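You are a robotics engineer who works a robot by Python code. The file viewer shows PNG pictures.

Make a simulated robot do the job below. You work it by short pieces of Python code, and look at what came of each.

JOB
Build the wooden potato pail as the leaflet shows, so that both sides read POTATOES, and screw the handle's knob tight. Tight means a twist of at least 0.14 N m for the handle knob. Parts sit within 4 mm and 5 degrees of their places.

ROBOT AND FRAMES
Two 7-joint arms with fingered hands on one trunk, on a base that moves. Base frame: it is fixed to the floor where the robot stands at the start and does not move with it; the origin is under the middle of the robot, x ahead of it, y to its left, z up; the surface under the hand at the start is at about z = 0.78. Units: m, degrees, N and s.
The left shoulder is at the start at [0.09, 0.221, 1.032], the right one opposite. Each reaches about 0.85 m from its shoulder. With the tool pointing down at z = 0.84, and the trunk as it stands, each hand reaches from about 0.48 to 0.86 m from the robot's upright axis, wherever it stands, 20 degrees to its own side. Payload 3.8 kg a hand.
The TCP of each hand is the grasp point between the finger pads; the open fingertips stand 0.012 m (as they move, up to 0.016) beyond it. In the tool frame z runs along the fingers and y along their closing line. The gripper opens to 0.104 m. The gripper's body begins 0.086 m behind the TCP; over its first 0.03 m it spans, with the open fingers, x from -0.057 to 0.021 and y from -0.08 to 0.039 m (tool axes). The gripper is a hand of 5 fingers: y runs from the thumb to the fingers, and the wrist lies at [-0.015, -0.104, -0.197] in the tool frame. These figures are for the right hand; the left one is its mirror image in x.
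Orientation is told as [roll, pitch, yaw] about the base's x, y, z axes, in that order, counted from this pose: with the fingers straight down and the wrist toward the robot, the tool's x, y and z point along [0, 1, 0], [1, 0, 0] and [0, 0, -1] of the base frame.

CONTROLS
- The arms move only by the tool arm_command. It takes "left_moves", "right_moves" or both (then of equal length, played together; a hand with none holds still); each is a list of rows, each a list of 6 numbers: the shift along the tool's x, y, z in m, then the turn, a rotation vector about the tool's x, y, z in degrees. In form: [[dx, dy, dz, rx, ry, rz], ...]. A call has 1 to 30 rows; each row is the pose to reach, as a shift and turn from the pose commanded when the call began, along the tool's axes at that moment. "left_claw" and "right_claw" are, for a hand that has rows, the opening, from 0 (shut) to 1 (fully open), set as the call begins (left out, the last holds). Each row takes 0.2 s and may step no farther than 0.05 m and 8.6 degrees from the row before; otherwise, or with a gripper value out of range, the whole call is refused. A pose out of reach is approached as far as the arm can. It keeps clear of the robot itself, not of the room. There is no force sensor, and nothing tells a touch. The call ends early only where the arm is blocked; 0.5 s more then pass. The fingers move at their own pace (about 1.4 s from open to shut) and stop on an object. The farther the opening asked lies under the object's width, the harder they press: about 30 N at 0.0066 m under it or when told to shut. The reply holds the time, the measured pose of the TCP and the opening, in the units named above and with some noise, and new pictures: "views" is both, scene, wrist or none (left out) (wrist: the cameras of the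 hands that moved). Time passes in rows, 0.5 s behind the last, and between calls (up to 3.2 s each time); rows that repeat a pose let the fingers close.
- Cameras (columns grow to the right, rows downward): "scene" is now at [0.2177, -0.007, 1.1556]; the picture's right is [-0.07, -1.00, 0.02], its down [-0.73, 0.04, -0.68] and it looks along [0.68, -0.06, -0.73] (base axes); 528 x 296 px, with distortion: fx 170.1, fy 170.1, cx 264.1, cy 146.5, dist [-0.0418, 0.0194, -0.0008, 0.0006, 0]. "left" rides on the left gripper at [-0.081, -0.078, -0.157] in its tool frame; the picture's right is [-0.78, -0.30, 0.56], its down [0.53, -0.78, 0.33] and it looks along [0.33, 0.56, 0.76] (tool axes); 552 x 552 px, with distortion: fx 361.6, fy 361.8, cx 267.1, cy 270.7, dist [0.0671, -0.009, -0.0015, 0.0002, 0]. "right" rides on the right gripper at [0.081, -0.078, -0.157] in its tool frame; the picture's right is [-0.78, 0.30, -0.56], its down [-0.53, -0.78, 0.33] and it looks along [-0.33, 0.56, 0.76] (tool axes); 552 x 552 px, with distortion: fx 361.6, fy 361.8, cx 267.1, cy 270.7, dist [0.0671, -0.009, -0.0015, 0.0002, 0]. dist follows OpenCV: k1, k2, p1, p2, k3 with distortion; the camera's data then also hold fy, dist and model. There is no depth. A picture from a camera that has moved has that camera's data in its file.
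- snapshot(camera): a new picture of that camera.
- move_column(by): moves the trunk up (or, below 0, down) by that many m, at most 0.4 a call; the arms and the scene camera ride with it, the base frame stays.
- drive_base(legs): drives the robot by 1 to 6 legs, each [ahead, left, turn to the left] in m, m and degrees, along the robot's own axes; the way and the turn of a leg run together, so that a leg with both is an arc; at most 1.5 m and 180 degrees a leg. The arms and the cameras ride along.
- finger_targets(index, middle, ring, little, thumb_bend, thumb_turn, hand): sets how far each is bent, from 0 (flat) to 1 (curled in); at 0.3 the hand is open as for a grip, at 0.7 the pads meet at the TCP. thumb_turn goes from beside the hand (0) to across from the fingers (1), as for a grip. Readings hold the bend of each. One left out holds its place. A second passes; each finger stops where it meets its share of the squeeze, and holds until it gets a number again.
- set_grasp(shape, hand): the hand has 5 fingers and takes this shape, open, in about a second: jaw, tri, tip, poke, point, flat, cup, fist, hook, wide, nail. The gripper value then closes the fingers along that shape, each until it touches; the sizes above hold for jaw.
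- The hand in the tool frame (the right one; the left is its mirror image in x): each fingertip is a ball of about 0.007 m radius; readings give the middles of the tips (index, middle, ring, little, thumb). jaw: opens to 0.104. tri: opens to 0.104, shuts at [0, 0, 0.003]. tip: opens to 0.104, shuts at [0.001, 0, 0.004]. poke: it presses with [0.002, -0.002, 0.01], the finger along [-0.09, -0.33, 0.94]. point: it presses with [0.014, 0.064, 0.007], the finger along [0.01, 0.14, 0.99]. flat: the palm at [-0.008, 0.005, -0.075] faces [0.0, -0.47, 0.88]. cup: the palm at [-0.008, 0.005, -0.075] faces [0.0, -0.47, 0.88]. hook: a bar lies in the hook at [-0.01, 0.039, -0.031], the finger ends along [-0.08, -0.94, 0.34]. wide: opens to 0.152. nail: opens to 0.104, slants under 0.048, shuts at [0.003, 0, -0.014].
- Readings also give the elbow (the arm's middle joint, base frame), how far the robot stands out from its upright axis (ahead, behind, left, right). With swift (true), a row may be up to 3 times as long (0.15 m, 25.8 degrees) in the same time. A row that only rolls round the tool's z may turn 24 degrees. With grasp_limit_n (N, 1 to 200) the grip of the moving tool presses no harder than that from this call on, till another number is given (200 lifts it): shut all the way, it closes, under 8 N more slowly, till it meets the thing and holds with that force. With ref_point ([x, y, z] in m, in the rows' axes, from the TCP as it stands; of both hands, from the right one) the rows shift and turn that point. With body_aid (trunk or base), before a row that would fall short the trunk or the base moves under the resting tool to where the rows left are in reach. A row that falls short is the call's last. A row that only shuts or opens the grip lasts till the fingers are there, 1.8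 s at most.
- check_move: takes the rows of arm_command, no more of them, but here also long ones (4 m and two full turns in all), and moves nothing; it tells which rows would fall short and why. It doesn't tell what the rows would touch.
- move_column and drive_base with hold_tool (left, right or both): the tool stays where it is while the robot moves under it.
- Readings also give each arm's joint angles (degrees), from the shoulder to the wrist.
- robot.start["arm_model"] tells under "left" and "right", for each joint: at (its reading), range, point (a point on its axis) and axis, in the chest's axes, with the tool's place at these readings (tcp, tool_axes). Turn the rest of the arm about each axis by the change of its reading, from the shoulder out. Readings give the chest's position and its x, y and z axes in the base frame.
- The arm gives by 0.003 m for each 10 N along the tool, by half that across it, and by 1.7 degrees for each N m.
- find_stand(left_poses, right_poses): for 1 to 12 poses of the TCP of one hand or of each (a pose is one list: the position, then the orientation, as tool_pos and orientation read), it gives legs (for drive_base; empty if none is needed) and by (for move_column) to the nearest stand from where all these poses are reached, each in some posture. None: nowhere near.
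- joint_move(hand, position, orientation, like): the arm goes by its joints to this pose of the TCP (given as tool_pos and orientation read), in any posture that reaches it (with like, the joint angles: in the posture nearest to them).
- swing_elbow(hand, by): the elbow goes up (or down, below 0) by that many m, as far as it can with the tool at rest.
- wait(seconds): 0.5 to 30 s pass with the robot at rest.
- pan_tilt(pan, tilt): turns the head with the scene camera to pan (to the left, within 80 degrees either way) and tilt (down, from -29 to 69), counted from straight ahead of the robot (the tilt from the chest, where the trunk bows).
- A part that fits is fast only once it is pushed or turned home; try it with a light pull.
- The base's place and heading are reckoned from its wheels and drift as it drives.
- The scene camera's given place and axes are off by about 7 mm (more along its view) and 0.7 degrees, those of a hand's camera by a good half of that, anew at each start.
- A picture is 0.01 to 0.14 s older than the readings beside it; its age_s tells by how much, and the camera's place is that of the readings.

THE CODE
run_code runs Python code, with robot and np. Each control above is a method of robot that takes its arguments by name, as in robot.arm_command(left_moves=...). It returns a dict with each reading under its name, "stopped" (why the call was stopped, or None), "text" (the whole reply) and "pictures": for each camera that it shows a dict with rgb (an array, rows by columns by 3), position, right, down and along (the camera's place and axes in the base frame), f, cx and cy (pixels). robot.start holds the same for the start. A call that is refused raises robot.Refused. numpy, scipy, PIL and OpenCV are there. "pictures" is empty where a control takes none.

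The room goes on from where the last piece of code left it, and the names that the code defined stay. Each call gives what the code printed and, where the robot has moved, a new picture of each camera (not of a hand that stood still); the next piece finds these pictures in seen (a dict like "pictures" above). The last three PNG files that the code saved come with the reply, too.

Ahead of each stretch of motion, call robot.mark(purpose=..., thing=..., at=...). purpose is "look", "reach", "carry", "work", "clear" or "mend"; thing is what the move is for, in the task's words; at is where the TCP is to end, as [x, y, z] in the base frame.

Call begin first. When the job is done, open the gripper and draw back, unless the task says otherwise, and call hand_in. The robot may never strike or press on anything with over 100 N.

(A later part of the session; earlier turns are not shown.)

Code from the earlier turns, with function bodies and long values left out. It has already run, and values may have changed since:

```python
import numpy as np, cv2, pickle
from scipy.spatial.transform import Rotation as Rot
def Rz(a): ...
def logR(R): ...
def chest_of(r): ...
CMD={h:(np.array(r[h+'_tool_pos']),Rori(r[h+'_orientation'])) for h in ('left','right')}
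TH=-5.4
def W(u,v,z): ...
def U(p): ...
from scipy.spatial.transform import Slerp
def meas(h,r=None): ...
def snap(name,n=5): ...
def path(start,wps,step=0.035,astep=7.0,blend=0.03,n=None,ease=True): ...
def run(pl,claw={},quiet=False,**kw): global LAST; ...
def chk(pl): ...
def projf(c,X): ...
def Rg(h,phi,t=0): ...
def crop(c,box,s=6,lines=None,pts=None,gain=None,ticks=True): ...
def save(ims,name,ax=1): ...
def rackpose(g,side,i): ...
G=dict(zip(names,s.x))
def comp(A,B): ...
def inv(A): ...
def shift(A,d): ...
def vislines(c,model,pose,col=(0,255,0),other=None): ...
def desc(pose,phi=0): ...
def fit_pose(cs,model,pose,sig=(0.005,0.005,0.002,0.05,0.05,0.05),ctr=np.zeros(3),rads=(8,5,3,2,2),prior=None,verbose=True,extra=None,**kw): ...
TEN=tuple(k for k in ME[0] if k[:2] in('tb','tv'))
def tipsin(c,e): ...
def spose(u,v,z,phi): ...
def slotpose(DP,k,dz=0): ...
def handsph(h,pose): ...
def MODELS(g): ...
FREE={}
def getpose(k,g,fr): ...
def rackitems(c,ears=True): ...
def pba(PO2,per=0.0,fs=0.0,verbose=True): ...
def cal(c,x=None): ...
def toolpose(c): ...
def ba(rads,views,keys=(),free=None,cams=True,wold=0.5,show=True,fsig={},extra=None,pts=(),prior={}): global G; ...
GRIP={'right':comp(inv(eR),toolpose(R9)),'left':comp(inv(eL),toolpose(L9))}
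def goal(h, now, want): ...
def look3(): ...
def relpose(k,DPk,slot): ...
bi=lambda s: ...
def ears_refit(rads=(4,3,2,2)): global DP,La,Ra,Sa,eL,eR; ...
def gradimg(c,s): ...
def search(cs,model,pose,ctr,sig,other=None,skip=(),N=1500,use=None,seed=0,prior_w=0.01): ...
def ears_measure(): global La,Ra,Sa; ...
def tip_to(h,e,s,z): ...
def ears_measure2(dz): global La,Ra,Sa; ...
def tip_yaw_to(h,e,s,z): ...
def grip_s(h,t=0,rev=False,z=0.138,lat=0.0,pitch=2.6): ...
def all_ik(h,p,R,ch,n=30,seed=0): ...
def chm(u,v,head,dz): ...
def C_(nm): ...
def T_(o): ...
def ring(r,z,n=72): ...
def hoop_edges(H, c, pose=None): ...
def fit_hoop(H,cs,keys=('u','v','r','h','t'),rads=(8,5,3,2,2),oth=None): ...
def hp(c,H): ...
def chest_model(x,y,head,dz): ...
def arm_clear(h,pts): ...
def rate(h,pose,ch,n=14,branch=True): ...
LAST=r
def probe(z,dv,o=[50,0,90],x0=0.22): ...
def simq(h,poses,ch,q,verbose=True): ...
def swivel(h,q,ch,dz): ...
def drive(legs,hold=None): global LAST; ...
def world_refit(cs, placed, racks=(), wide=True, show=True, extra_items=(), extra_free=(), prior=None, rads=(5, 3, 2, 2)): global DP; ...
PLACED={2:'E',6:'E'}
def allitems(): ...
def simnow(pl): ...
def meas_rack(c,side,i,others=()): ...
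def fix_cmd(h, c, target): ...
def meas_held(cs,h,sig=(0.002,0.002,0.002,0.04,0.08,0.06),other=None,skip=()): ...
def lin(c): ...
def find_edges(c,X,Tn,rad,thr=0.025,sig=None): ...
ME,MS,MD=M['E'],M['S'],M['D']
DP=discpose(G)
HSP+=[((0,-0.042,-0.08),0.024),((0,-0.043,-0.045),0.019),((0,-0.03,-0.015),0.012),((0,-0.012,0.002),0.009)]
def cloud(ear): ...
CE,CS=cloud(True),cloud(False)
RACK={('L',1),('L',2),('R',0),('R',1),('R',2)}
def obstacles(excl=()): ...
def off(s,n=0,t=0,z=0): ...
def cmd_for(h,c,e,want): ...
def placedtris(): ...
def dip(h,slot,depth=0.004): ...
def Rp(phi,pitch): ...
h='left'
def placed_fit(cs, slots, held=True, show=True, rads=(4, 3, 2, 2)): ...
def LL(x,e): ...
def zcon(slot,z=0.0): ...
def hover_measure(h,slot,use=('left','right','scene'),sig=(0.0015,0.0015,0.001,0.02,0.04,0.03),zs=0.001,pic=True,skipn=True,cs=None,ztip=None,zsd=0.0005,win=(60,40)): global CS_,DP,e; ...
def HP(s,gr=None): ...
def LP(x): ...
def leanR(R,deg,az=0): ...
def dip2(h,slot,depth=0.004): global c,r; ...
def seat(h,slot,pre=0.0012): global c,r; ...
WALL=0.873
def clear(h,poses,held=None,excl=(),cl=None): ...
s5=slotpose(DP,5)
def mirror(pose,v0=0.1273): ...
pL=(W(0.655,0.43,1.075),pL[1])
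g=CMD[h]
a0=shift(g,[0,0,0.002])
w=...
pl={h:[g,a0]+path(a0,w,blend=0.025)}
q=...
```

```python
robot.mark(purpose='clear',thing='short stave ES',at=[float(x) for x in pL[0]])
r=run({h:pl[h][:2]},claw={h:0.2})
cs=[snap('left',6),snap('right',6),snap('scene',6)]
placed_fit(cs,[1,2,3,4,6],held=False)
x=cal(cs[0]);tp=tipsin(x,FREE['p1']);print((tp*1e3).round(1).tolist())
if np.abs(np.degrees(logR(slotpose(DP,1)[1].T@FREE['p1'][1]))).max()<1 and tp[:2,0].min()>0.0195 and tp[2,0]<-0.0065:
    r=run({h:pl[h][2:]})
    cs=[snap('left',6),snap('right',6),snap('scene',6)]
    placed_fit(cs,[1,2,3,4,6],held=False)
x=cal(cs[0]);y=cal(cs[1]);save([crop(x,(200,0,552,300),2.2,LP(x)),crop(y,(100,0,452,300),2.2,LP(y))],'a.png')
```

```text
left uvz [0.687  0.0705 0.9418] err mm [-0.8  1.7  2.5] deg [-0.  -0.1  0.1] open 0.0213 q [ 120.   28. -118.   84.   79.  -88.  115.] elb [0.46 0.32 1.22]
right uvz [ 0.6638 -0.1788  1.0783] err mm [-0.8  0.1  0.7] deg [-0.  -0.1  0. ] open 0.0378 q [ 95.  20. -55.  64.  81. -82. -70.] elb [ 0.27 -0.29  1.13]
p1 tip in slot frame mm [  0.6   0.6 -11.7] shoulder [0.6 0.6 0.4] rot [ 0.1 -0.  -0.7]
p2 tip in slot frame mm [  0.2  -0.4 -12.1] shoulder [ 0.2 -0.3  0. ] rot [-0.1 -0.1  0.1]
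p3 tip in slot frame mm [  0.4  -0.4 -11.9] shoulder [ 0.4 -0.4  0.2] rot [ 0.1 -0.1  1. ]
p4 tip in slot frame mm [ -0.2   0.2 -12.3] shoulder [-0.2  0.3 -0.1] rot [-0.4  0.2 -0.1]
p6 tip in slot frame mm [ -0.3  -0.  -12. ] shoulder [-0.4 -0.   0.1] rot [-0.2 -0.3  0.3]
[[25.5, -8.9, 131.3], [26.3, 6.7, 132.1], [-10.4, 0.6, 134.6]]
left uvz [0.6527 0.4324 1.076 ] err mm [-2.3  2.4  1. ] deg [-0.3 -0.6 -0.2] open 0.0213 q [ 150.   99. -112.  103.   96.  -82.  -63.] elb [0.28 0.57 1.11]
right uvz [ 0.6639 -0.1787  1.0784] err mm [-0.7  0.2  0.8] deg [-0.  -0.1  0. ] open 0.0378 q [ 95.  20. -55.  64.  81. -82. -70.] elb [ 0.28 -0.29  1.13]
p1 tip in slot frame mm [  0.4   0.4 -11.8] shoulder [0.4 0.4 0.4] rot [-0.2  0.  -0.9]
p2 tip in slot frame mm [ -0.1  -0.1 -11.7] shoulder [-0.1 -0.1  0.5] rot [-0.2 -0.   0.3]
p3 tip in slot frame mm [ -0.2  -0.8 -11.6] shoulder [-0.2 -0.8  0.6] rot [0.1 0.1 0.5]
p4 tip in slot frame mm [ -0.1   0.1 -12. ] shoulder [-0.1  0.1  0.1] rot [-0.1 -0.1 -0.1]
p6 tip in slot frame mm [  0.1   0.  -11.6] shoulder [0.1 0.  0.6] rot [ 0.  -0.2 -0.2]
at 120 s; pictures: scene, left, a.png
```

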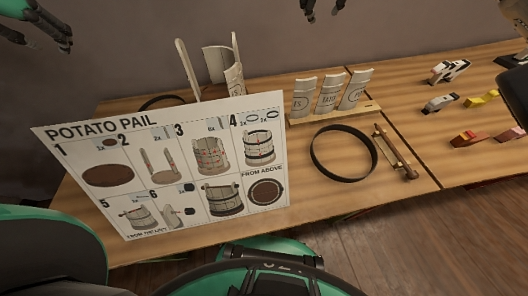

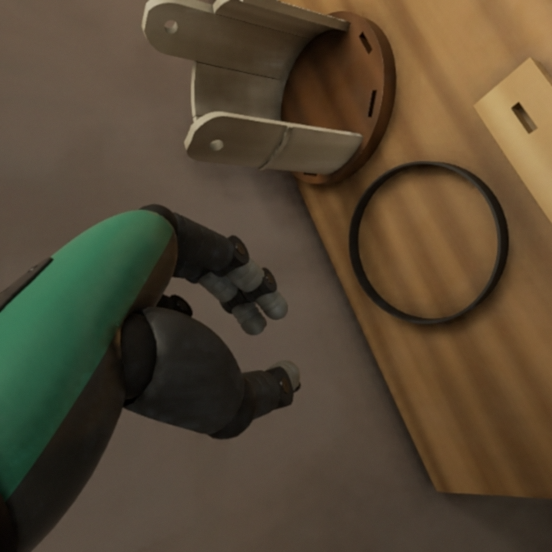

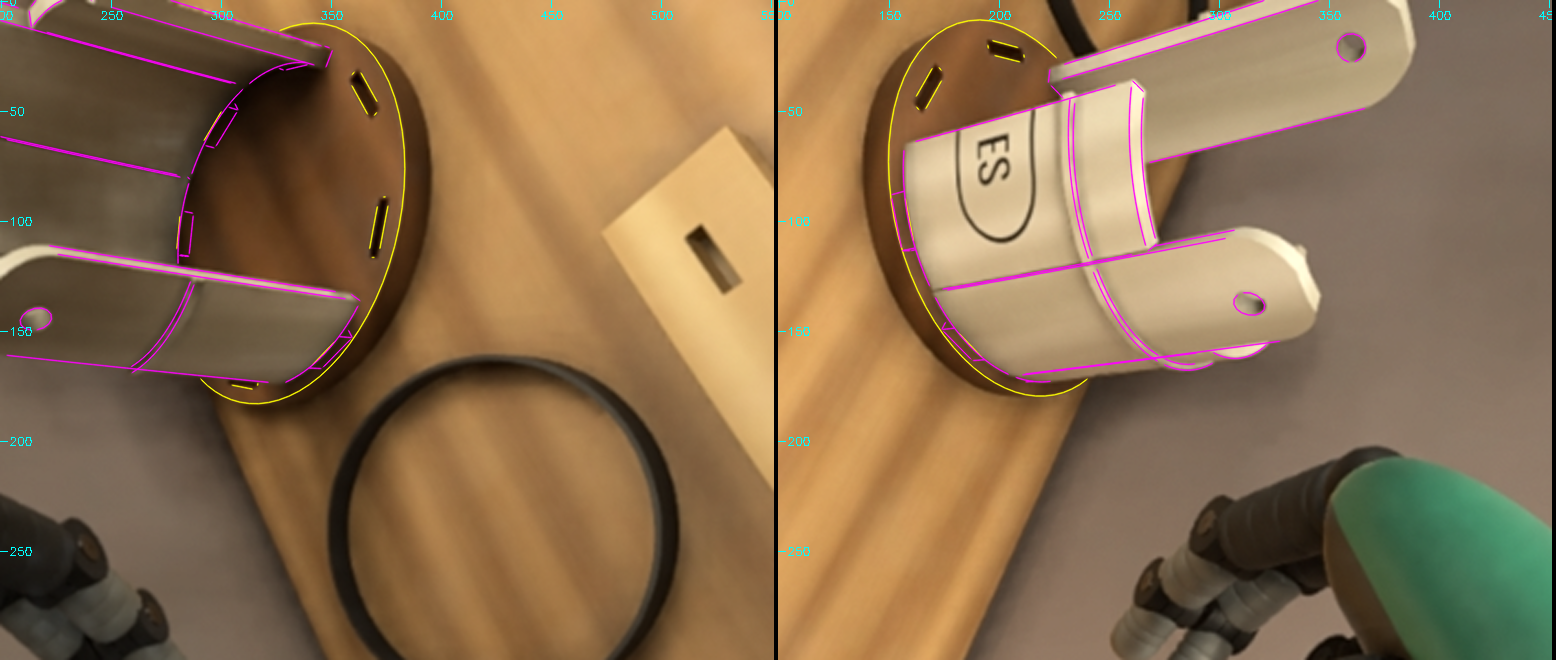

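```python
gs=grip_s('right',3,True,pitch=4.5);pk=comp(rackpose(G,'R',0),gs)
robot.mark(purpose='reach',thing='short stave ES',at=[float(x) for x in pk[0]])
r=drive([[0,0,40.2]],hold='both')
cs=[snap('left',6),snap('right',6),snap('scene',6)]
old=DP
it=[('D','D1',())]+[(m,('slot','D1',s),TEN+('hi',)) for s,m in PLACED.items()]
FREE['D1']=DP
ba((5,3,2,2),[(x,it) for x in cs],free=['D1'],cams=False,prior={'D1':((np.r_[DP[0][:2],G['dz']],DP[1]),np.array([0.003,0.003,0.0002,0.0003,0.0003,0.02]),np.zeros(3))})
print(desc(old))
x=cal(cs[0]);y=cal(cs[1]);DP=FREE['D1'];save([crop(x,(200,0,552,300),2.2,LP(x)),crop(y,(100,0,452,300),2.2,LP(y))],'a.png')
```

```text
t 126.5 stopped None base uv [0.06   0.1062] heading 20.5
left uvz [0.6517 0.4328 1.0772] err mm [-3.3  2.8  2.2] deg [-0.5 -0.2  0.4] open 0.0213 q [ 123.   28. -106.   64.  127.  -60.  -80.] elb [0.23 0.53 1.23]
right uvz [ 0.6647 -0.1756  1.0777] err mm [0.1 3.3 0.1] deg [ 0.1 -0.   0.3] open 0.0378 q [ 70.  97. -40. 104. 103. -72. -59.] elb [ 0.29 -0.36  1.16]
[('l', 129, 0.32, 1.2), ('r', 130, 0.26, 1.1), ('s', 131, 0.31, 0.1)]
D1 uvz [0.7462 0.1263 0.8047] rot(n,t,z) [ 0.  -0.  -0.3] sd [0.5 0.5 0.2] [0.  0.  0.1]
uvz [0.7448 0.1272 0.8047] rot(n,t,z) [ 0.  -0.  -0.2]
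at 126 s; pictures: scene, a.png
```

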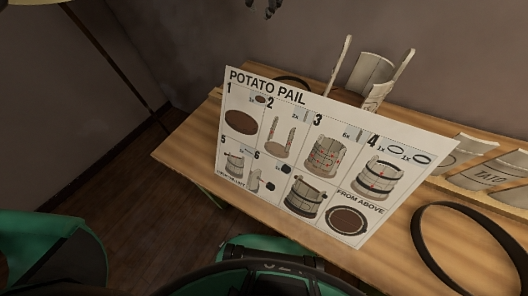

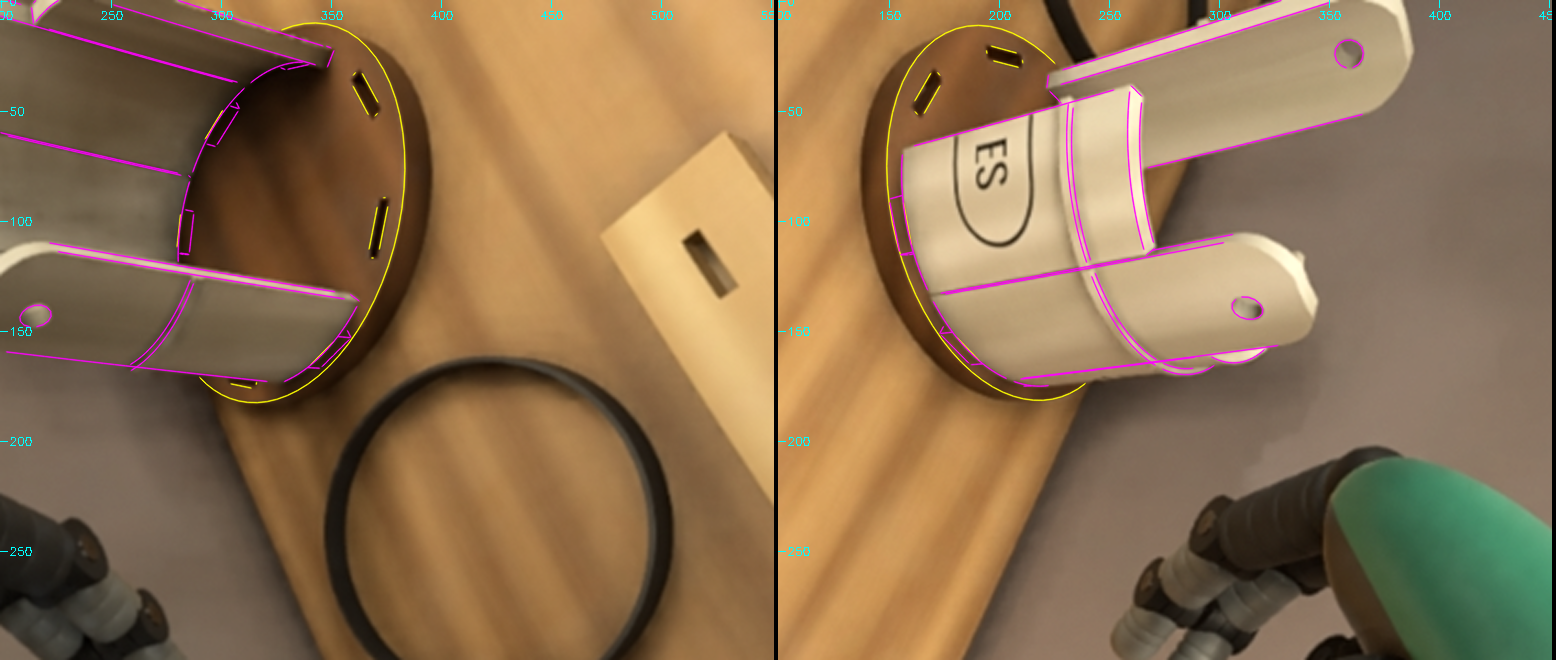

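```python
for hh,x in (('left',cs[0]),('right',cs[1])):
    p,R=meas(hh);tp=toolpose(cal(x));print(hh,U(tp[0]-CMD[hh][0])*1e3)
CMD['right']=(0.5*(meas('right')[0]+toolpose(cal(cs[1]))[0])-Rz(TH)@[-0.0005,0,0.0008],meas('right')[1])
CMD['left']=(0.5*(meas('left')[0]+toolpose(cal(cs[0]))[0])-Rz(TH)@[-0.0015,0.001,0.001],meas('left')[1])
h='right';RACK.discard(('R',0));e0=rackpose(G,'R',0);s5=slotpose(DP,5);z0=G['z0']
for pitch,t in ((4.5,3),(2.6,3),(2.6,0)):
    gs=grip_s('right',t,True,pitch=pitch);pk=shift(comp(e0,gs),[0,0,-0.002])
    w=[(W(0.60,-0.14,1.02),Rp(155,-5)),shift(pk,[0,0,0.03]),pk]
    pl={h:path(CMD[h],w,blend=0.02)};print(pitch,t);q=simnow(pl)[h];clear(h,pl[h])
    l0=[shift(pk,[0,0,z]) for z in (0.005,0.012,0.019)]
    w2=[HP(spose(0.595,-0.11,z0+0.045,-18)),HP(spose(0.61,0.0,z0+0.16,-70)),HP(spose(0.68,0.12,z0+0.185,-120)),HP(off(s5,0.05,0.012,0.185)),HP(off(s5,-0.007,0.0,0.18))]
    p2=l0+path(l0[-1],w2,blend=0.02);simq(h,p2,chest_of(LAST),q);clear(h,p2,gs)
```

```text
left [-3.3898  1.0223  1.5157]
right [0.4444 1.7404 0.136 ]
4.5 3
right 18 err 0.0002 q [129, 62, -133, 79, 130, -112, -148] elbow [ 0.41 -0.26  1.19] arm clr (0.193, 17) hand clr (0.122, 15) margin (0, 6, 9)
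 hand mm [126, 119, 113, 106, 101, 95, 90, 86, 82, 77, 74, 70, 63, 55, 48, 44, 42, 42] wall 0.127
right 27 err 0.0001 q [132, 18, -135, 42, 141, -52, -14] elbow [ 0.45 -0.06  1.27] arm clr (0.154, 26) hand clr (0.122, 2) margin (1, 6, 2)
 hand mm [42, 42, 42, 47, 57, 69, 88, 108, 124, 121, 121, 124, 128, 127, 119, 112, 109, 107, 108, 111, 115, 111, 105, 102, 98, 96, 95] wall 0.005
 part mm [19, 19, 19, 23, 32, 41, 56, 71, 86, 102, 95, 85, 75, 64, 50, 37, 27, 24, 27, 30, 37, 44, 44, 37, 13, 4, 7]
2.6 3
right 18 err 0.0002 q [128, 65, -129, 81, 128, -112, -147] elbow [ 0.4  -0.27  1.18] arm clr (0.194, 17) hand clr (0.12, 15) margin (0, 6, 9)
 hand mm [126, 119, 113, 107, 101, 95, 90, 86, 82, 78, 74, 71, 63, 55, 48, 44, 42, 42] wall 0.133
right 27 err 0.0001 q [129, 17, -130, 37, 136, -57, -14] elbow [ 0.45 -0.05  1.26] arm clr (0.145, 26) hand clr (0.12, 2) margin (1, 6, 2)
 hand mm [42, 42, 42, 47, 57, 69, 88, 108, 124, 121, 121, 124, 128, 127, 119, 112, 108, 107, 107, 111, 115, 111, 105, 101, 97, 96, 96] wall 0.003
 part mm [19, 19, 19, 23, 32, 41, 56, 71, 86, 102, 95, 85, 75, 64, 50, 37, 27, 24, 27, 30, 37, 44, 44, 37, 13, 4, 7]
2.6 0
right 18 err 0.0002 q [129, 63, -131, 82, 127, -112, -145] elbow [ 0.41 -0.27  1.19] arm clr (0.19, 17) hand clr (0.119, 15) margin (0, 6, 9)
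 hand mm [126, 119, 113, 107, 101, 95, 90, 86, 82, 78, 74, 71, 63, 55, 48, 44, 42, 42] wall 0.133
right 27 err 0.0002 q [129, 16, -132, 34, 142, -59, -16] elbow [ 0.45 -0.05  1.25] arm clr (0.14, 26) hand clr (0.119, 2) margin (1, 6, 2)
 hand mm [42, 42, 42, 47, 57, 69, 88, 108, 121, 118, 118, 120, 125, 127, 118, 112, 108, 106, 107, 110, 115, 111, 105, 102, 98, 96, 96] wall 0.001
 part mm [19, 19, 19, 23, 32, 41, 56, 71, 86, 102, 95, 85, 75, 64, 50, 37, 27, 24, 27, 30, 37, 44, 44, 37, 13, 4, 7]
at 126 s; pictures: none, as the robot has not moved
```

```python
gs=grip_s('right',3,True,pitch=4.5);pk=shift(comp(e0,gs),Rz(TH)@[0.001,0,-0.002])
w=[(W(0.60,-0.14,1.02),Rp(150,-5)),shift(pk,[0,0,0.032]),pk]
pl={h:path(CMD[h],w,blend=0.02)};q=simnow(pl)[h];chk(pl)
robot.mark(purpose='reach',thing='short stave ES',at=[float(x) for x in pk[0]])
r=run(pl,claw={h:0.3})
c=snap(h);e=meas_rack(c,'R',0,others=())
print(desc(e),desc(rackpose(G,'R',0)))
print('tips',(tipsin(c,e)*1e3).round(1).tolist())
print('grip now',(comp(inv(e),toolpose(c))[0]*1e3).round(1),'want',(gs[0]*1e3).round(1))
save([crop(c,(0,200,402,552),2.5,vislines(c,MS,e))],'a.png')
```

```text
right 18 err 0.0002 q [130, 62, -134, 79, 131, -112, -149] elbow [ 0.41 -0.26  1.19] arm clr (0.193, 17) hand clr (0.122, 15) margin (0, 6, 9)
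every row is in reach
left uvz [0.6517 0.4332 1.0771] err mm [-1.4  2.2  1.2] deg [0. 0. 0.] open 0.0213 q [ 123.   28. -107.   64.  127.  -60.  -80.] elb [0.23 0.53 1.23]
right uvz [ 0.5813 -0.1312  0.9396] err mm [-1.6 -0.4  0.5] deg [ 0.1 -0.1 -0.1] open 0.0309 q [ 129.   63. -132.   80.  130. -112. -148.] elb [ 0.41 -0.27  1.19]
[('r', 132, 0.27, 0.3)]
st uvz [ 0.5756 -0.1311  0.803 ] rot(n,t,z) [ 0.  -0.  -0.4] sd [0.7 0.7 0.5] [0.1 0.1 0.3]
uvz [ 0.5756 -0.1311  0.803 ] rot(n,t,z) [ 0.  -0.  -0.4] uvz [ 0.5755 -0.1307  0.8031] rot(n,t,z) [ 0.   0.  -0.3]
tips [[-16.3, -7.2, 133.2], [-17.2, 10.8, 135.0], [30.1, 1.4, 132.5]]
grip now [  6.3   0.8 136.4] want [  6.4   0.  138. ]
at 130 s; pictures: scene, right, a.png
```

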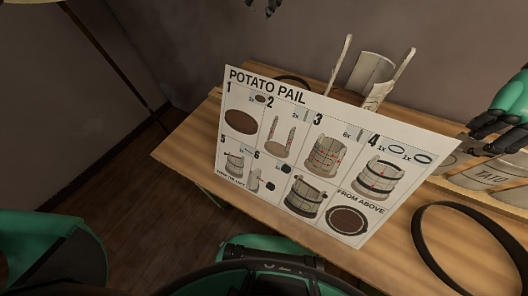

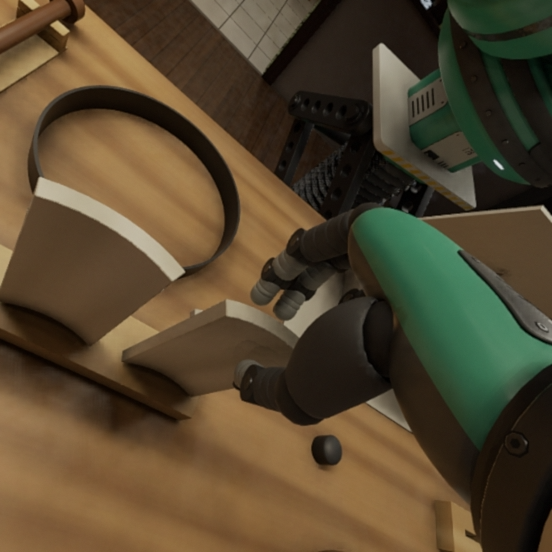

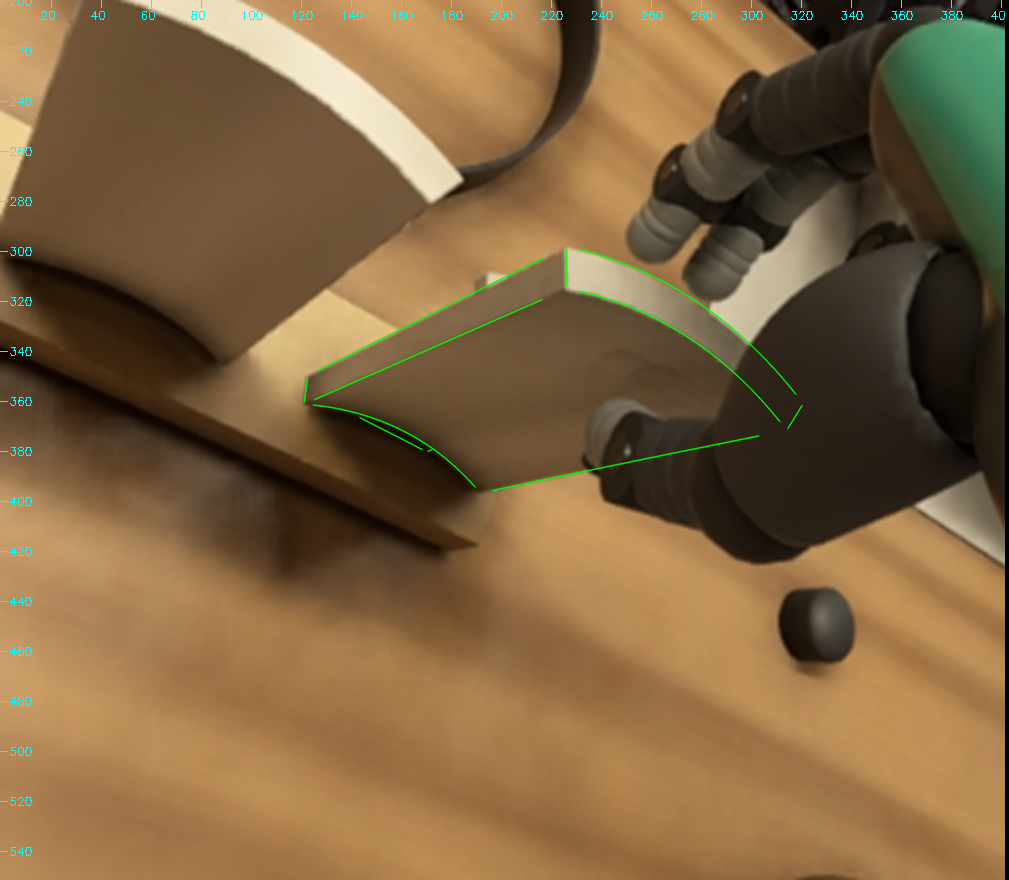

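```python
g=shift(CMD[h],Rz(TH)@[0.0003,-0.0008,0.001])
r=run({h:[g]*4},claw={h:0},grasp_limit_n=12)
c=snap(h);GRIP[h]=gs;ctrS=gs[0]
e=fit_pose([c],MS,e,prior=e,ctr=np.zeros(3),sig=(0.001,0.001,0.0004,0.01,0.04,0.03),rads=(5,3,2,2),skip=TEN)
print(desc(e));print('tips',(tipsin(c,e)*1e3).round(1).tolist())
GRIP[h]=comp(inv(e),toolpose(c));print((GRIP[h][0]*1e3).round(1),np.degrees(logR(gs[1].T@GRIP[h][1])).round(1))
ok=r[h+'_opening']<0.008 and np.abs(GRIP[h][0]-gs[0]).max()<0.004
if ok:
    gr=(GRIP[h][0]*[0,1,1]+gs[0]*[1,0,0],gs[1])
    l0=[shift(CMD[h],[0,0,z]) for z in (0.005,0.012,0.019)]
    w2=[HP(x,gr) for x in (spose(0.595,-0.11,z0+0.045,-18),spose(0.60,0.0,z0+0.16,-70),spose(0.665,0.125,z0+0.185,-120),off(s5,0.05,0.022,0.185),off(s5,-0.005,0.012,0.178))]
    pl={h:l0+path(l0[-1],w2,blend=0.02)};simnow(pl);clear(h,pl[h],gr)
    robot.mark(purpose='carry',thing='short stave ES',at=[float(x) for x in w2[-1][0]])
    r=run(pl)
    c=hover_measure(h,5,skipn=False,pic=False,sig=(0.002,0.002,0.001,0.03,0.06,0.05))
    x=CS_[1];y=CS_[0];save([crop(x,(0,250,400,552),2,LL(x,e)),crop(y,(80,0,400,302),2,LL(y,e))],'a.png')
```

```text
left uvz [0.6516 0.433  1.0772] err mm [-1.5  2.1  1.3] deg [0. 0. 0.] open 0.0213 q [ 123.   28. -107.   64.  127.  -60.  -80.] elb [0.23 0.53 1.23]
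right uvz [ 0.5824 -0.132   0.9413] err mm [-0.8 -0.4  1.2] deg [ 0.3 -0.2 -0.3] open 0.0026 q [ 129.   63. -131.   79.  130. -113. -148.] elb [ 0.41 -0.27  1.19]
 fit dx mm [-0.5  0.3 -0.1] deg [0.14 0.04 1.14] sd [0.2 0.3 0.4] [0.15 0.11 0.31] [(117, 0.28)]
uvz [ 0.5751 -0.1309  0.8029] rot(n,t,z) [0.2 0.  0.7]
tips [[-3.8, -9.0, 131.9], [-4.4, 9.8, 134.4], [17.0, 0.3, 132.1]]
[  6.7   0.4 136.8] [ 0.2 -0.2  1.1]
right 27 err 0.0002 q [131, 19, -133, 40, 139, -54, -15] elbow [ 0.45 -0.06  1.26] arm clr (0.147, 26) hand clr (0.12, 8) margin (0, 6, 2)
 hand mm [41, 41, 41, 46, 57, 70, 90, 109, 125, 123, 124, 128, 134, 132, 124, 118, 115, 114, 116, 120, 121, 111, 105, 104, 102, 100, 98] wall -0.002
 part mm [17, 17, 18, 22, 32, 42, 57, 72, 88, 105, 97, 88, 79, 68, 53, 39, 29, 25, 28, 32, 39, 47, 45, 44, 20, 12, 14]
left uvz [0.6518 0.4332 1.0771] err mm [-1.3  2.2  1.2] deg [0. 0. 0.] open 0.0213 q [ 123.   28. -107.   64.  127.  -60.  -80.] elb [0.23 0.53 1.23]
right uvz [0.8165 0.1817 1.1227] err mm [-1.5  1.9  3.1] deg [-0.2  0.  -0.1] open 0.0011 q [ 125.   22. -114.   40.  119.  -58.  -10.] elb [ 0.46 -0.07  1.25]
[('l', 134, 0.29, 0.7), ('r', 135, 0.17, 0.6), ('s', 136, 0.3, 0.3)]
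D1 uvz [0.7467 0.1267 0.8048] rot(n,t,z) [ 0.  -0.  -0.2] sd [0.4 0.4 0.2] [0.  0.  0.1]
st uvz [0.8241 0.1823 0.9839] rot(n,t,z) [   2.    -0.4 -129.1] sd [0.4 0.4 0.3] [0.1 0.1 0.2]
st tip in slot frame mm [ -3.9  15.5 166.9] shoulder [ -3.9  15.1 179.1] rot [ 2.1 -0.3  6.2]
 tips [[-1.9, -9.1, 133.2], [-2.9, 9.2, 135.4], [17.5, -0.2, 134.2]]
at 138 s; pictures: scene, right, a.png
```

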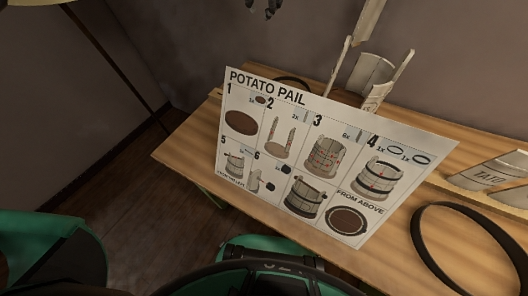

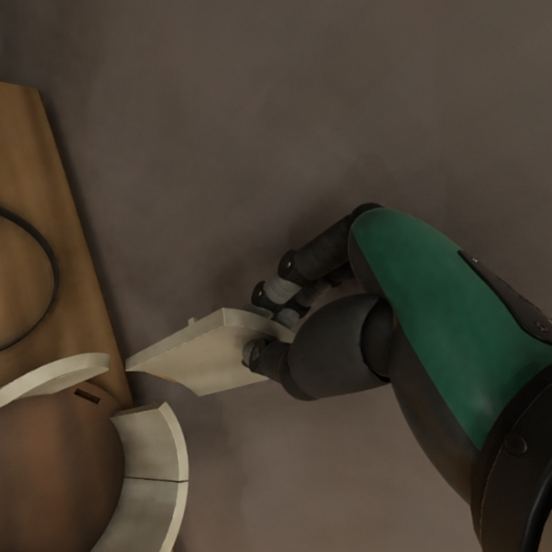

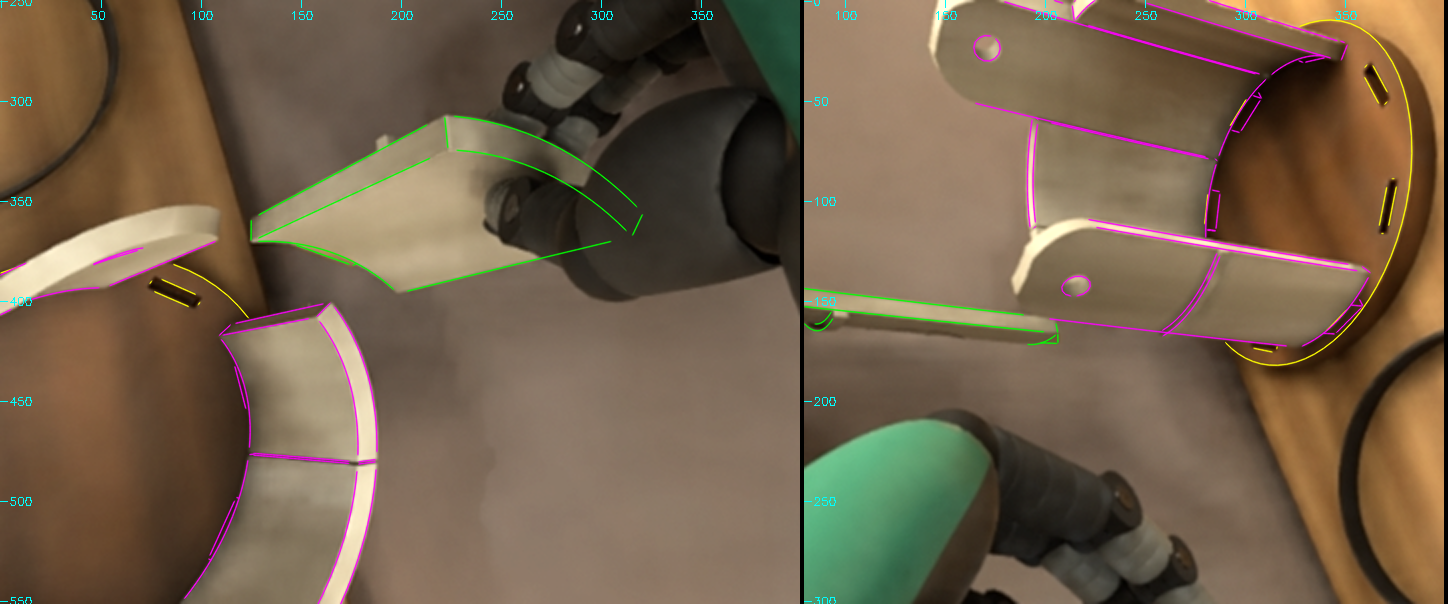

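```python
s5=slotpose(DP,5)
w=[goal(h,e,off(s5,-0.005,0.003,0.172)),goal(h,e,off(s5,-0.006,0.0005,0.15)),goal(h,e,off(s5,-0.006,0.0005,0.10))]
pl={h:path(CMD[h],w,step=0.018,astep=3,blend=0.008)};simnow(pl);clear(h,pl[h],comp(inv(e),CMD[h]))
robot.mark(purpose='carry',thing='short stave ES',at=[float(x) for x in w[-1][0]])
r=run(pl)
c=hover_measure(h,5,skipn=False,pic=False,sig=(0.002,0.002,0.001,0.03,0.06,0.05))
x=CS_[1];y=CS_[0];save([crop(x,(0,250,400,552),2,LL(x,e)),crop(y,(80,0,400,302),2,LL(y,e))],'a.png')
```

```text
right 8 err 0.0001 q [123, 27, -120, 56, 113, -46, 6] elbow [ 0.46 -0.1   1.23] arm clr (0.129, 7) hand clr (0.253, 7) margin (27, 3, 5)
 hand mm [96, 91, 84, 69, 56, 44, 36, 33] wall -0.001
 part mm [13, 9, 6, 5, 4, 4, 3, 3]
left uvz [0.6517 0.4331 1.0771] err mm [-1.4  2.1  1.2] deg [0. 0. 0.] open 0.0213 q [ 123.   28. -107.   64.  127.  -60.  -80.] elb [0.23 0.52 1.23]
right uvz [0.8112 0.1895 1.0412] err mm [-0.5  1.3  0.7] deg [ 0.1 -0.2  0.1] open 0.0011 q [ 124.   27. -120.   56.  113.  -46.    6.] elb [ 0.47 -0.1   1.23]
[('l', 137, 0.3, 1.0), ('r', 138, 0.21, 1.0), ('s', 139, 0.31, 0.4)]
D1 uvz [0.7465 0.127  0.8047] rot(n,t,z) [ 0.  -0.  -0.3] sd [0.4 0.4 0.2] [0.  0.  0.1]
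st uvz [0.8171 0.1938 0.9029] rot(n,t,z) [   0.     0.6 -135.3] sd [0.4 0.5 0.3] [0.2 0.1 0.2]
st tip in slot frame mm [-7.1  2.2 86. ] shoulder [-7.   2.2 98.2] rot [ 0.   0.6 -0. ]
 tips [[-2.2, -8.9, 132.7], [-3.3, 9.4, 134.8], [17.2, -1.3, 133.1]]
at 140 s; pictures: scene, right, a.png
```

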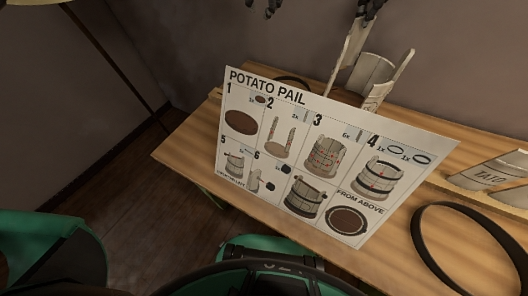

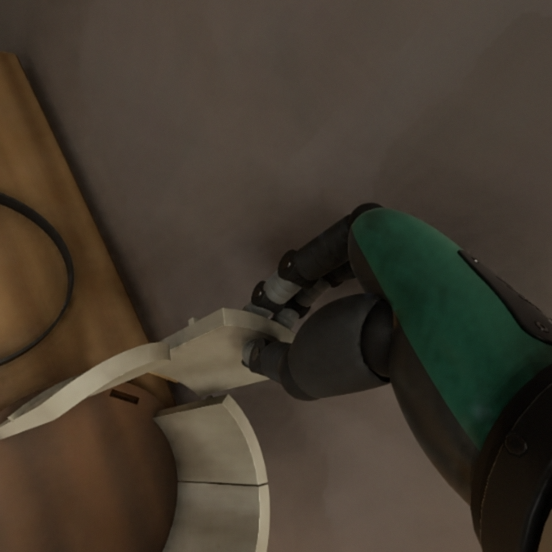

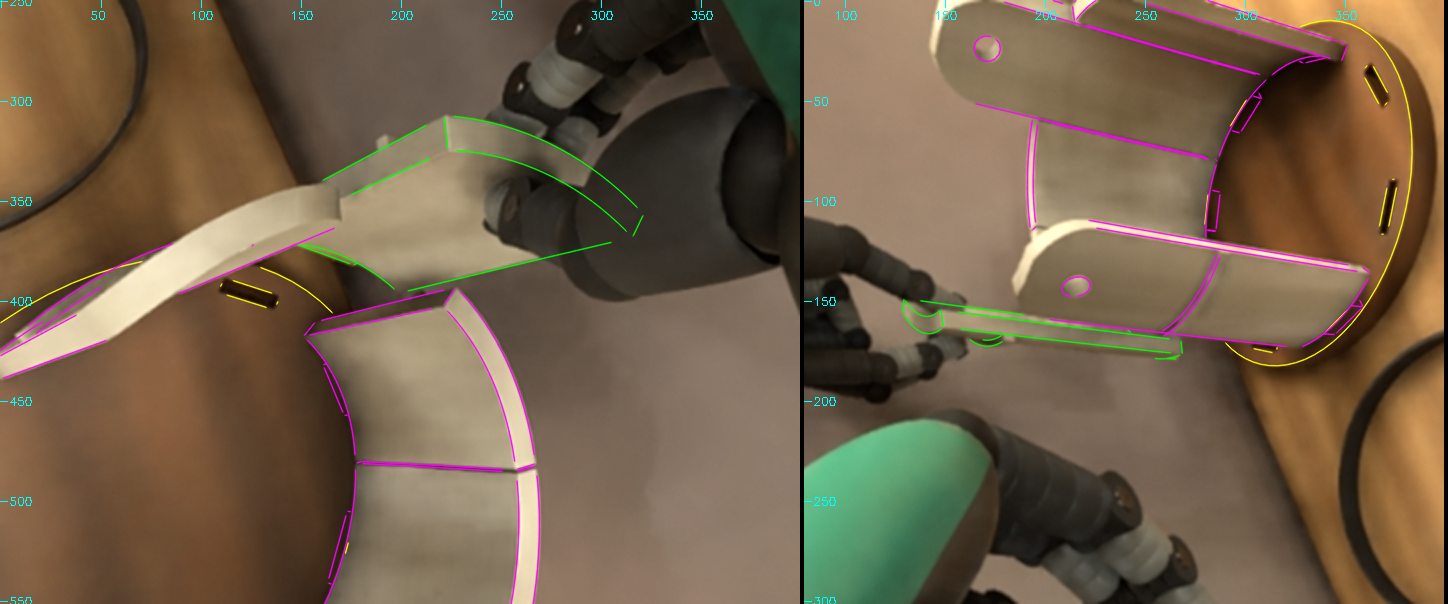

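```python
s5=slotpose(DP,5)
w=[goal(h,e,off(s5,-0.006,0.0,0.08)),goal(h,e,off(s5,-0.005,0.0,0.03)),goal(h,e,off(s5,-0.002,0.0,0.0165))]
pl={h:path(CMD[h],w,step=0.018,astep=3,blend=0.006)};simnow(pl);clear(h,pl[h],comp(inv(e),CMD[h]))
robot.mark(purpose='carry',thing='short stave ES',at=[float(x) for x in w[-1][0]])
r=run(pl)
c=hover_measure(h,5,pic=False)
def views(slot,cams=(1,0),win=(50,35),s=7):
    ims=[]
    for i in cams:
        x=CS_[i];m=projf(x,slotpose(DP,slot)[0]+[0,0,0.005]);bx=(m[0]-win[0],m[1]-win[1],m[0]+win[0],m[1]+win[1]);ims.append(np.hstack([crop(x,bx,s,LL(x,e)),crop(x,bx,s)]))
    save(ims,'a.png',0)
views(5)
```

```text
right 7 err 0.0001 q [118, 29, -124, 60, 110, -37, 10] elbow [ 0.47 -0.1   1.2 ] arm clr (0.108, 6) hand clr (0.217, 6) margin (23, 3, 5)
 hand mm [29, 22, 18, 17, 18, 19, 20] wall 0.005
 part mm [4, 3, 3, 3, 4, 4, 3]
left uvz [0.6518 0.4332 1.0771] err mm [-1.3  2.2  1.2] deg [0. 0. 0.] open 0.0213 q [ 123.   28. -107.   64.  127.  -60.  -80.] elb [0.23 0.52 1.23]
right uvz [0.8066 0.1876 0.9578] err mm [-1.   0.4 -1.2] deg [ 0.2 -0.   0. ] open 0.0017 q [ 118.   29. -124.   61.  109.  -37.   10.] elb [ 0.48 -0.1   1.2 ]
[('l', 140, 0.29, 0.7), ('r', 141, 0.25, 1.1), ('s', 142, 0.25, 0.2)]
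D1 uvz [0.7471 0.1268 0.8047] rot(n,t,z) [ 0.  -0.  -0.3] sd [0.4 0.4 0.2] [0.  0.  0.1]
st uvz [0.812  0.193  0.8214] rot(n,t,z) [  -0.6    0.5 -135.6] sd [0.4 0.7 0.5] [0.4 0.1 0.6]
st tip in slot frame mm [-2.6 -1.5  4.5] shoulder [-2.5 -1.4 16.6] rot [-0.6  0.5 -0.4]
 tips [[-2.0, -7.3, 134.2], [-3.7, 9.0, 135.4], [17.0, -1.5, 132.6]]
at 141 s; pictures: scene, right, a.png
```

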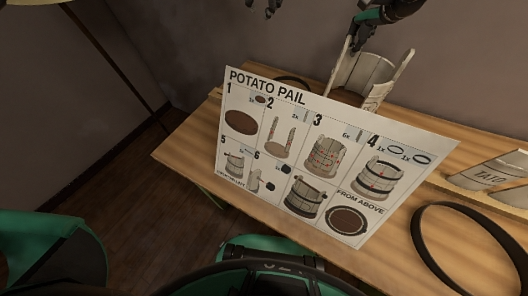

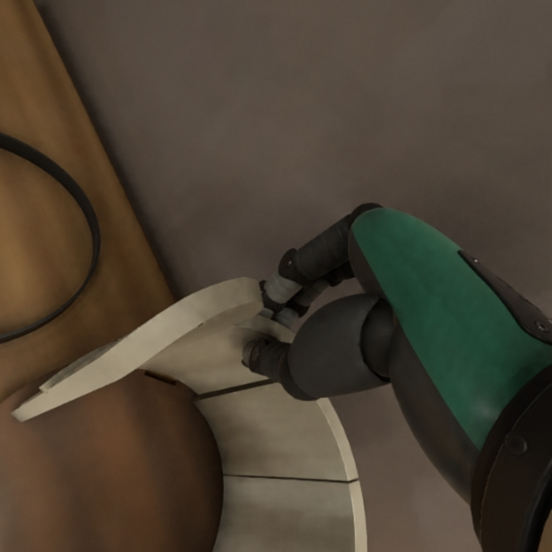

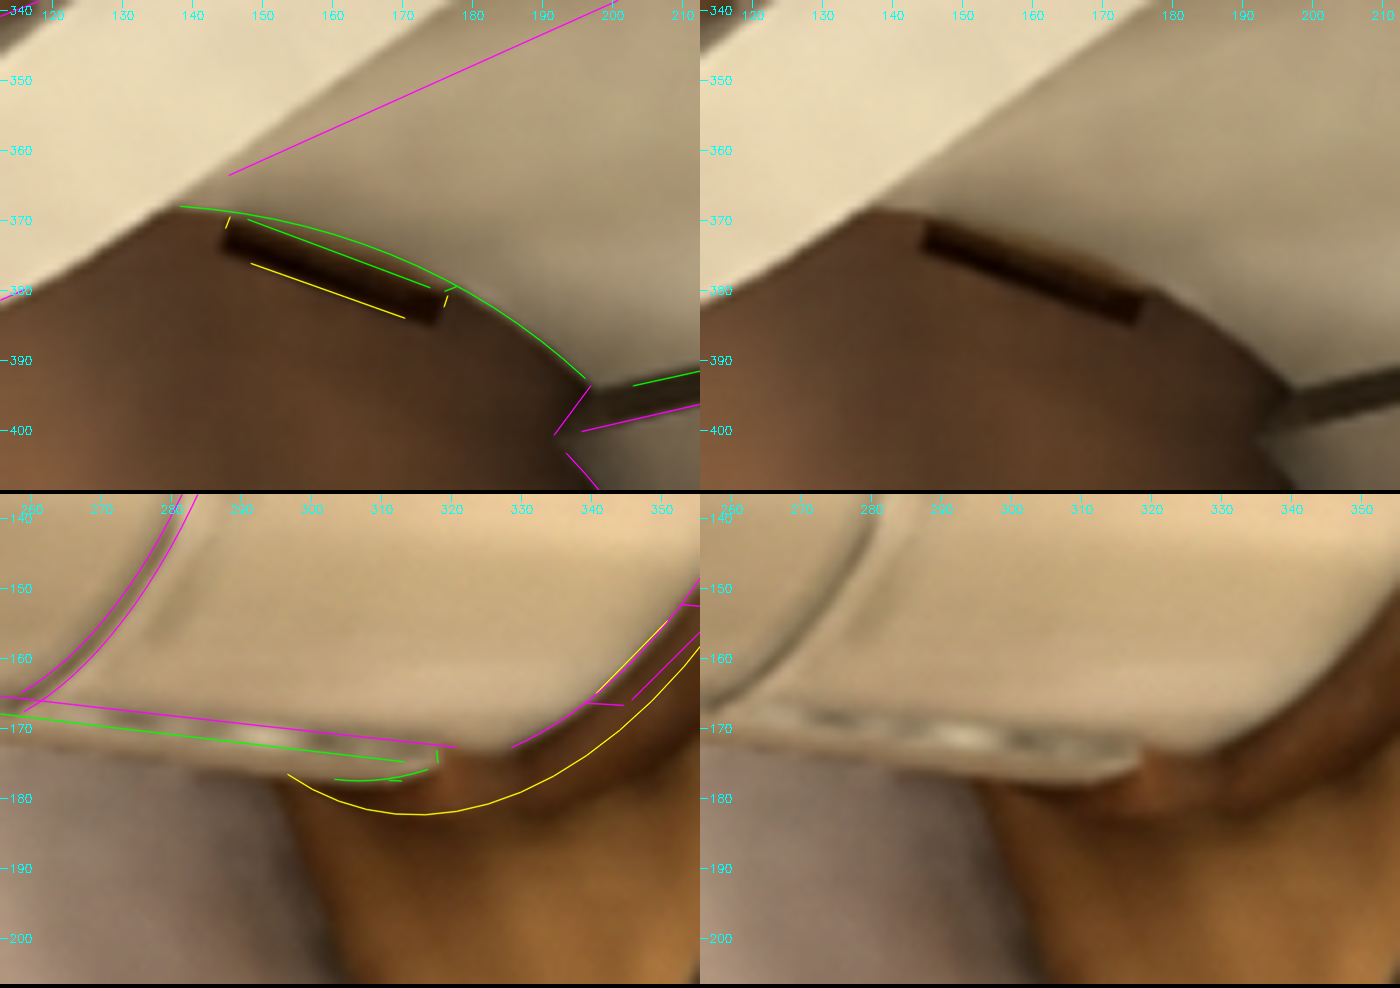

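```python
c=hover_measure(h,5,pic=False,skipn=False,cs=CS_)
s5=slotpose(DP,5)
g1=goal(h,e,off(s5,-0.0002,0,G['tl']+0.003))
r=run({h:[goal(h,e,off(s5,-0.0015,0,G['tl']+0.0037)),g1]})
c=hover_measure(h,5,pic=False);views(5)
```

```text
[('l', 140, 0.33, 0.9), ('r', 141, 0.28, 1.3), ('s', 142, 0.42, 0.3)]
D1 uvz [0.7473 0.1266 0.8047] rot(n,t,z) [ 0.  -0.  -0.3] sd [0.4 0.4 0.2] [0.  0.  0.1]
st uvz [0.8114 0.1936 0.8215] rot(n,t,z) [  -0.6    0.5 -135.1] sd [0.4 0.6 0.5] [0.4 0.1 0.3]
st tip in slot frame mm [-2.6 -2.6  4.6] shoulder [-2.5 -2.5 16.7] rot [-0.6  0.5  0.2]
 tips [[-2.1, -6.1, 134.1], [-3.7, 10.1, 135.2], [16.9, -0.5, 132.5]]
left uvz [0.6517 0.433  1.0771] err mm [-1.4  2.   1.2] deg [0. 0. 0.] open 0.0213 q [ 123.   28. -107.   64.  127.  -60.  -80.] elb [0.23 0.52 1.23]
right uvz [0.8064 0.1854 0.9574] err mm [-1.1 -0.3 -0. ] deg [-0.  -0.1  0.2] open 0.0017 q [ 118.   29. -124.   61.  109.  -38.   10.] elb [ 0.47 -0.1   1.2 ]
[('l', 143, 0.29, 0.7), ('r', 144, 0.19, 1.0), ('s', 145, 0.28, 0.3)]
D1 uvz [0.7469 0.1272 0.8048] rot(n,t,z) [ 0.  -0.  -0.3] sd [0.4 0.4 0.2] [0.  0.  0.1]
st uvz [0.8107 0.1906 0.8201] rot(n,t,z) [  -0.1    0.  -136.1] sd [0.4 0.7 0.5] [0.4 0.1 0.6]
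st tip in slot frame mm [ 0.3 -0.2  3.2] shoulder [ 0.3 -0.2 15.3] rot [-0.1 -0.  -0.8]
 tips [[-3.0, -6.0, 133.6], [-4.1, 11.4, 134.8], [16.9, 0.1, 132.5]]
at 142 s; pictures: scene, a.png
```

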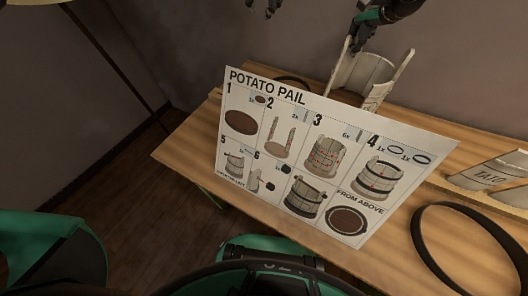

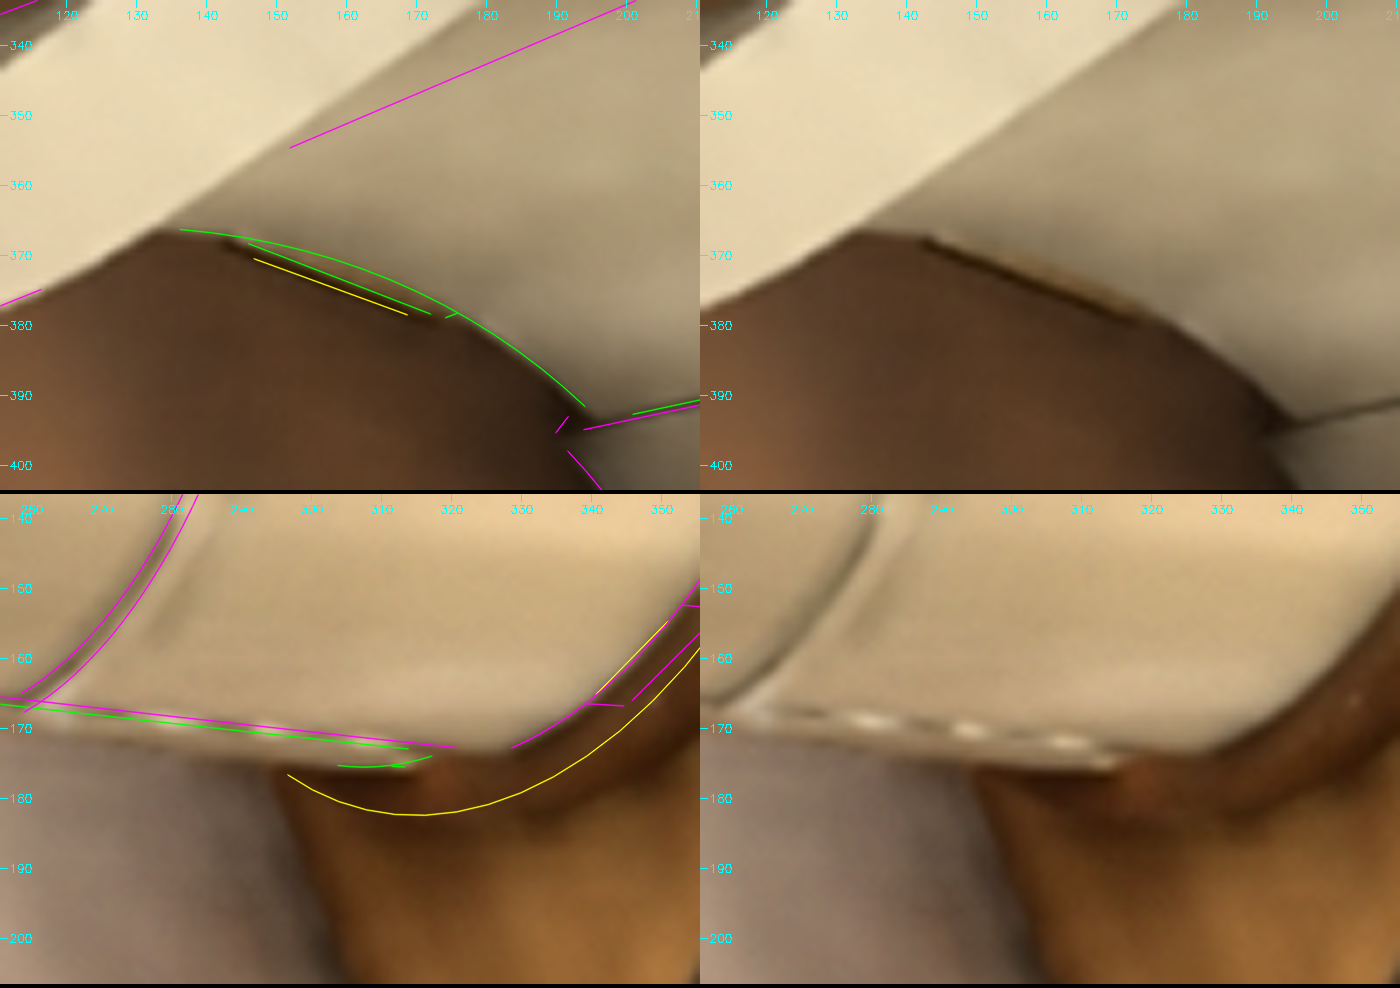

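```python
robot.mark(purpose='carry',thing='short stave ES',at=[float(x) for x in comp(s5,GRIP[h])[0]])
if dip2(h,5): seat(h,5)
views(5)
```

```text
left uvz [0.6518 0.4331 1.0771] err mm [-1.3  2.1  1.2] deg [0. 0. 0.] open 0.0213 q [ 123.   28. -107.   64.  127.  -60.  -80.] elb [0.23 0.52 1.23]
right uvz [0.8069 0.1865 0.9512] err mm [-0.8  0.6  0.9] deg [-0.   0.  -0.2] open 0.0013 q [ 118.   29. -124.   60.  109.  -38.   10.] elb [ 0.47 -0.1   1.2 ]
[('l', 146, 0.29, 0.9), ('r', 147, 0.26, 0.9), ('s', 148, 0.26, 0.2)]
D1 uvz [0.7466 0.1272 0.8047] rot(n,t,z) [ 0.  -0.  -0.2] sd [0.4 0.4 0.2] [0.  0.  0.1]
st uvz [0.8101 0.1914 0.814 ] rot(n,t,z) [   0.     0.1 -134.2] sd [0.4 1.8 0.5] [0.5 0.1 1.2]
st tip in slot frame mm [-0.1 -0.8 -2.9] shoulder [-0.1 -0.8  9.2] rot [-0.  0.  1.]
 tips [[-2.2, -6.6, 133.1], [-4.0, 11.9, 134.7], [16.7, 1.3, 133.0]]
hand fell 6.2 cmd 7.2
left uvz [0.6511 0.4333 1.0775] err mm [-2.   2.4  1.6] deg [0. 0. 0.] open 0.0213 q [ 123.   28. -107.   64.  127.  -60.  -80.] elb [0.23 0.52 1.23]
right uvz [0.8067 0.1848 0.9434] err mm [-1.6 -0.5  3.6] deg [0.  0.  0.2] open 0.0013 q [ 117.   28. -124.   61.  108.  -36.   11.] elb [ 0.47 -0.1   1.2 ]
[('l', 149, 0.31, 0.5), ('r', 150, 0.23, 0.8), ('s', 151, 0.29, 0.1)]
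D1 uvz [0.7462 0.1273 0.8048] rot(n,t,z) [ 0.  -0.1 -0.3] sd [0.4 0.4 0.2] [0.  0.  0.1]
st uvz [0.8098 0.1912 0.8053] rot(n,t,z) [  -0.1    0.  -134.6] sd [0.4 1.7 0.5] [0.5 0.1 1.1]
st tip in slot frame mm [  0.1  -0.8 -11.7] shoulder [ 0.1 -0.7  0.5] rot [-0.1 -0.   0.7]
 tips [[-2.2, -6.6, 132.9], [-3.8, 11.9, 134.6], [16.8, 1.1, 132.8]]
hand fell 8.9 cmd 10.4
at 144 s; pictures: scene, right, a.png
```

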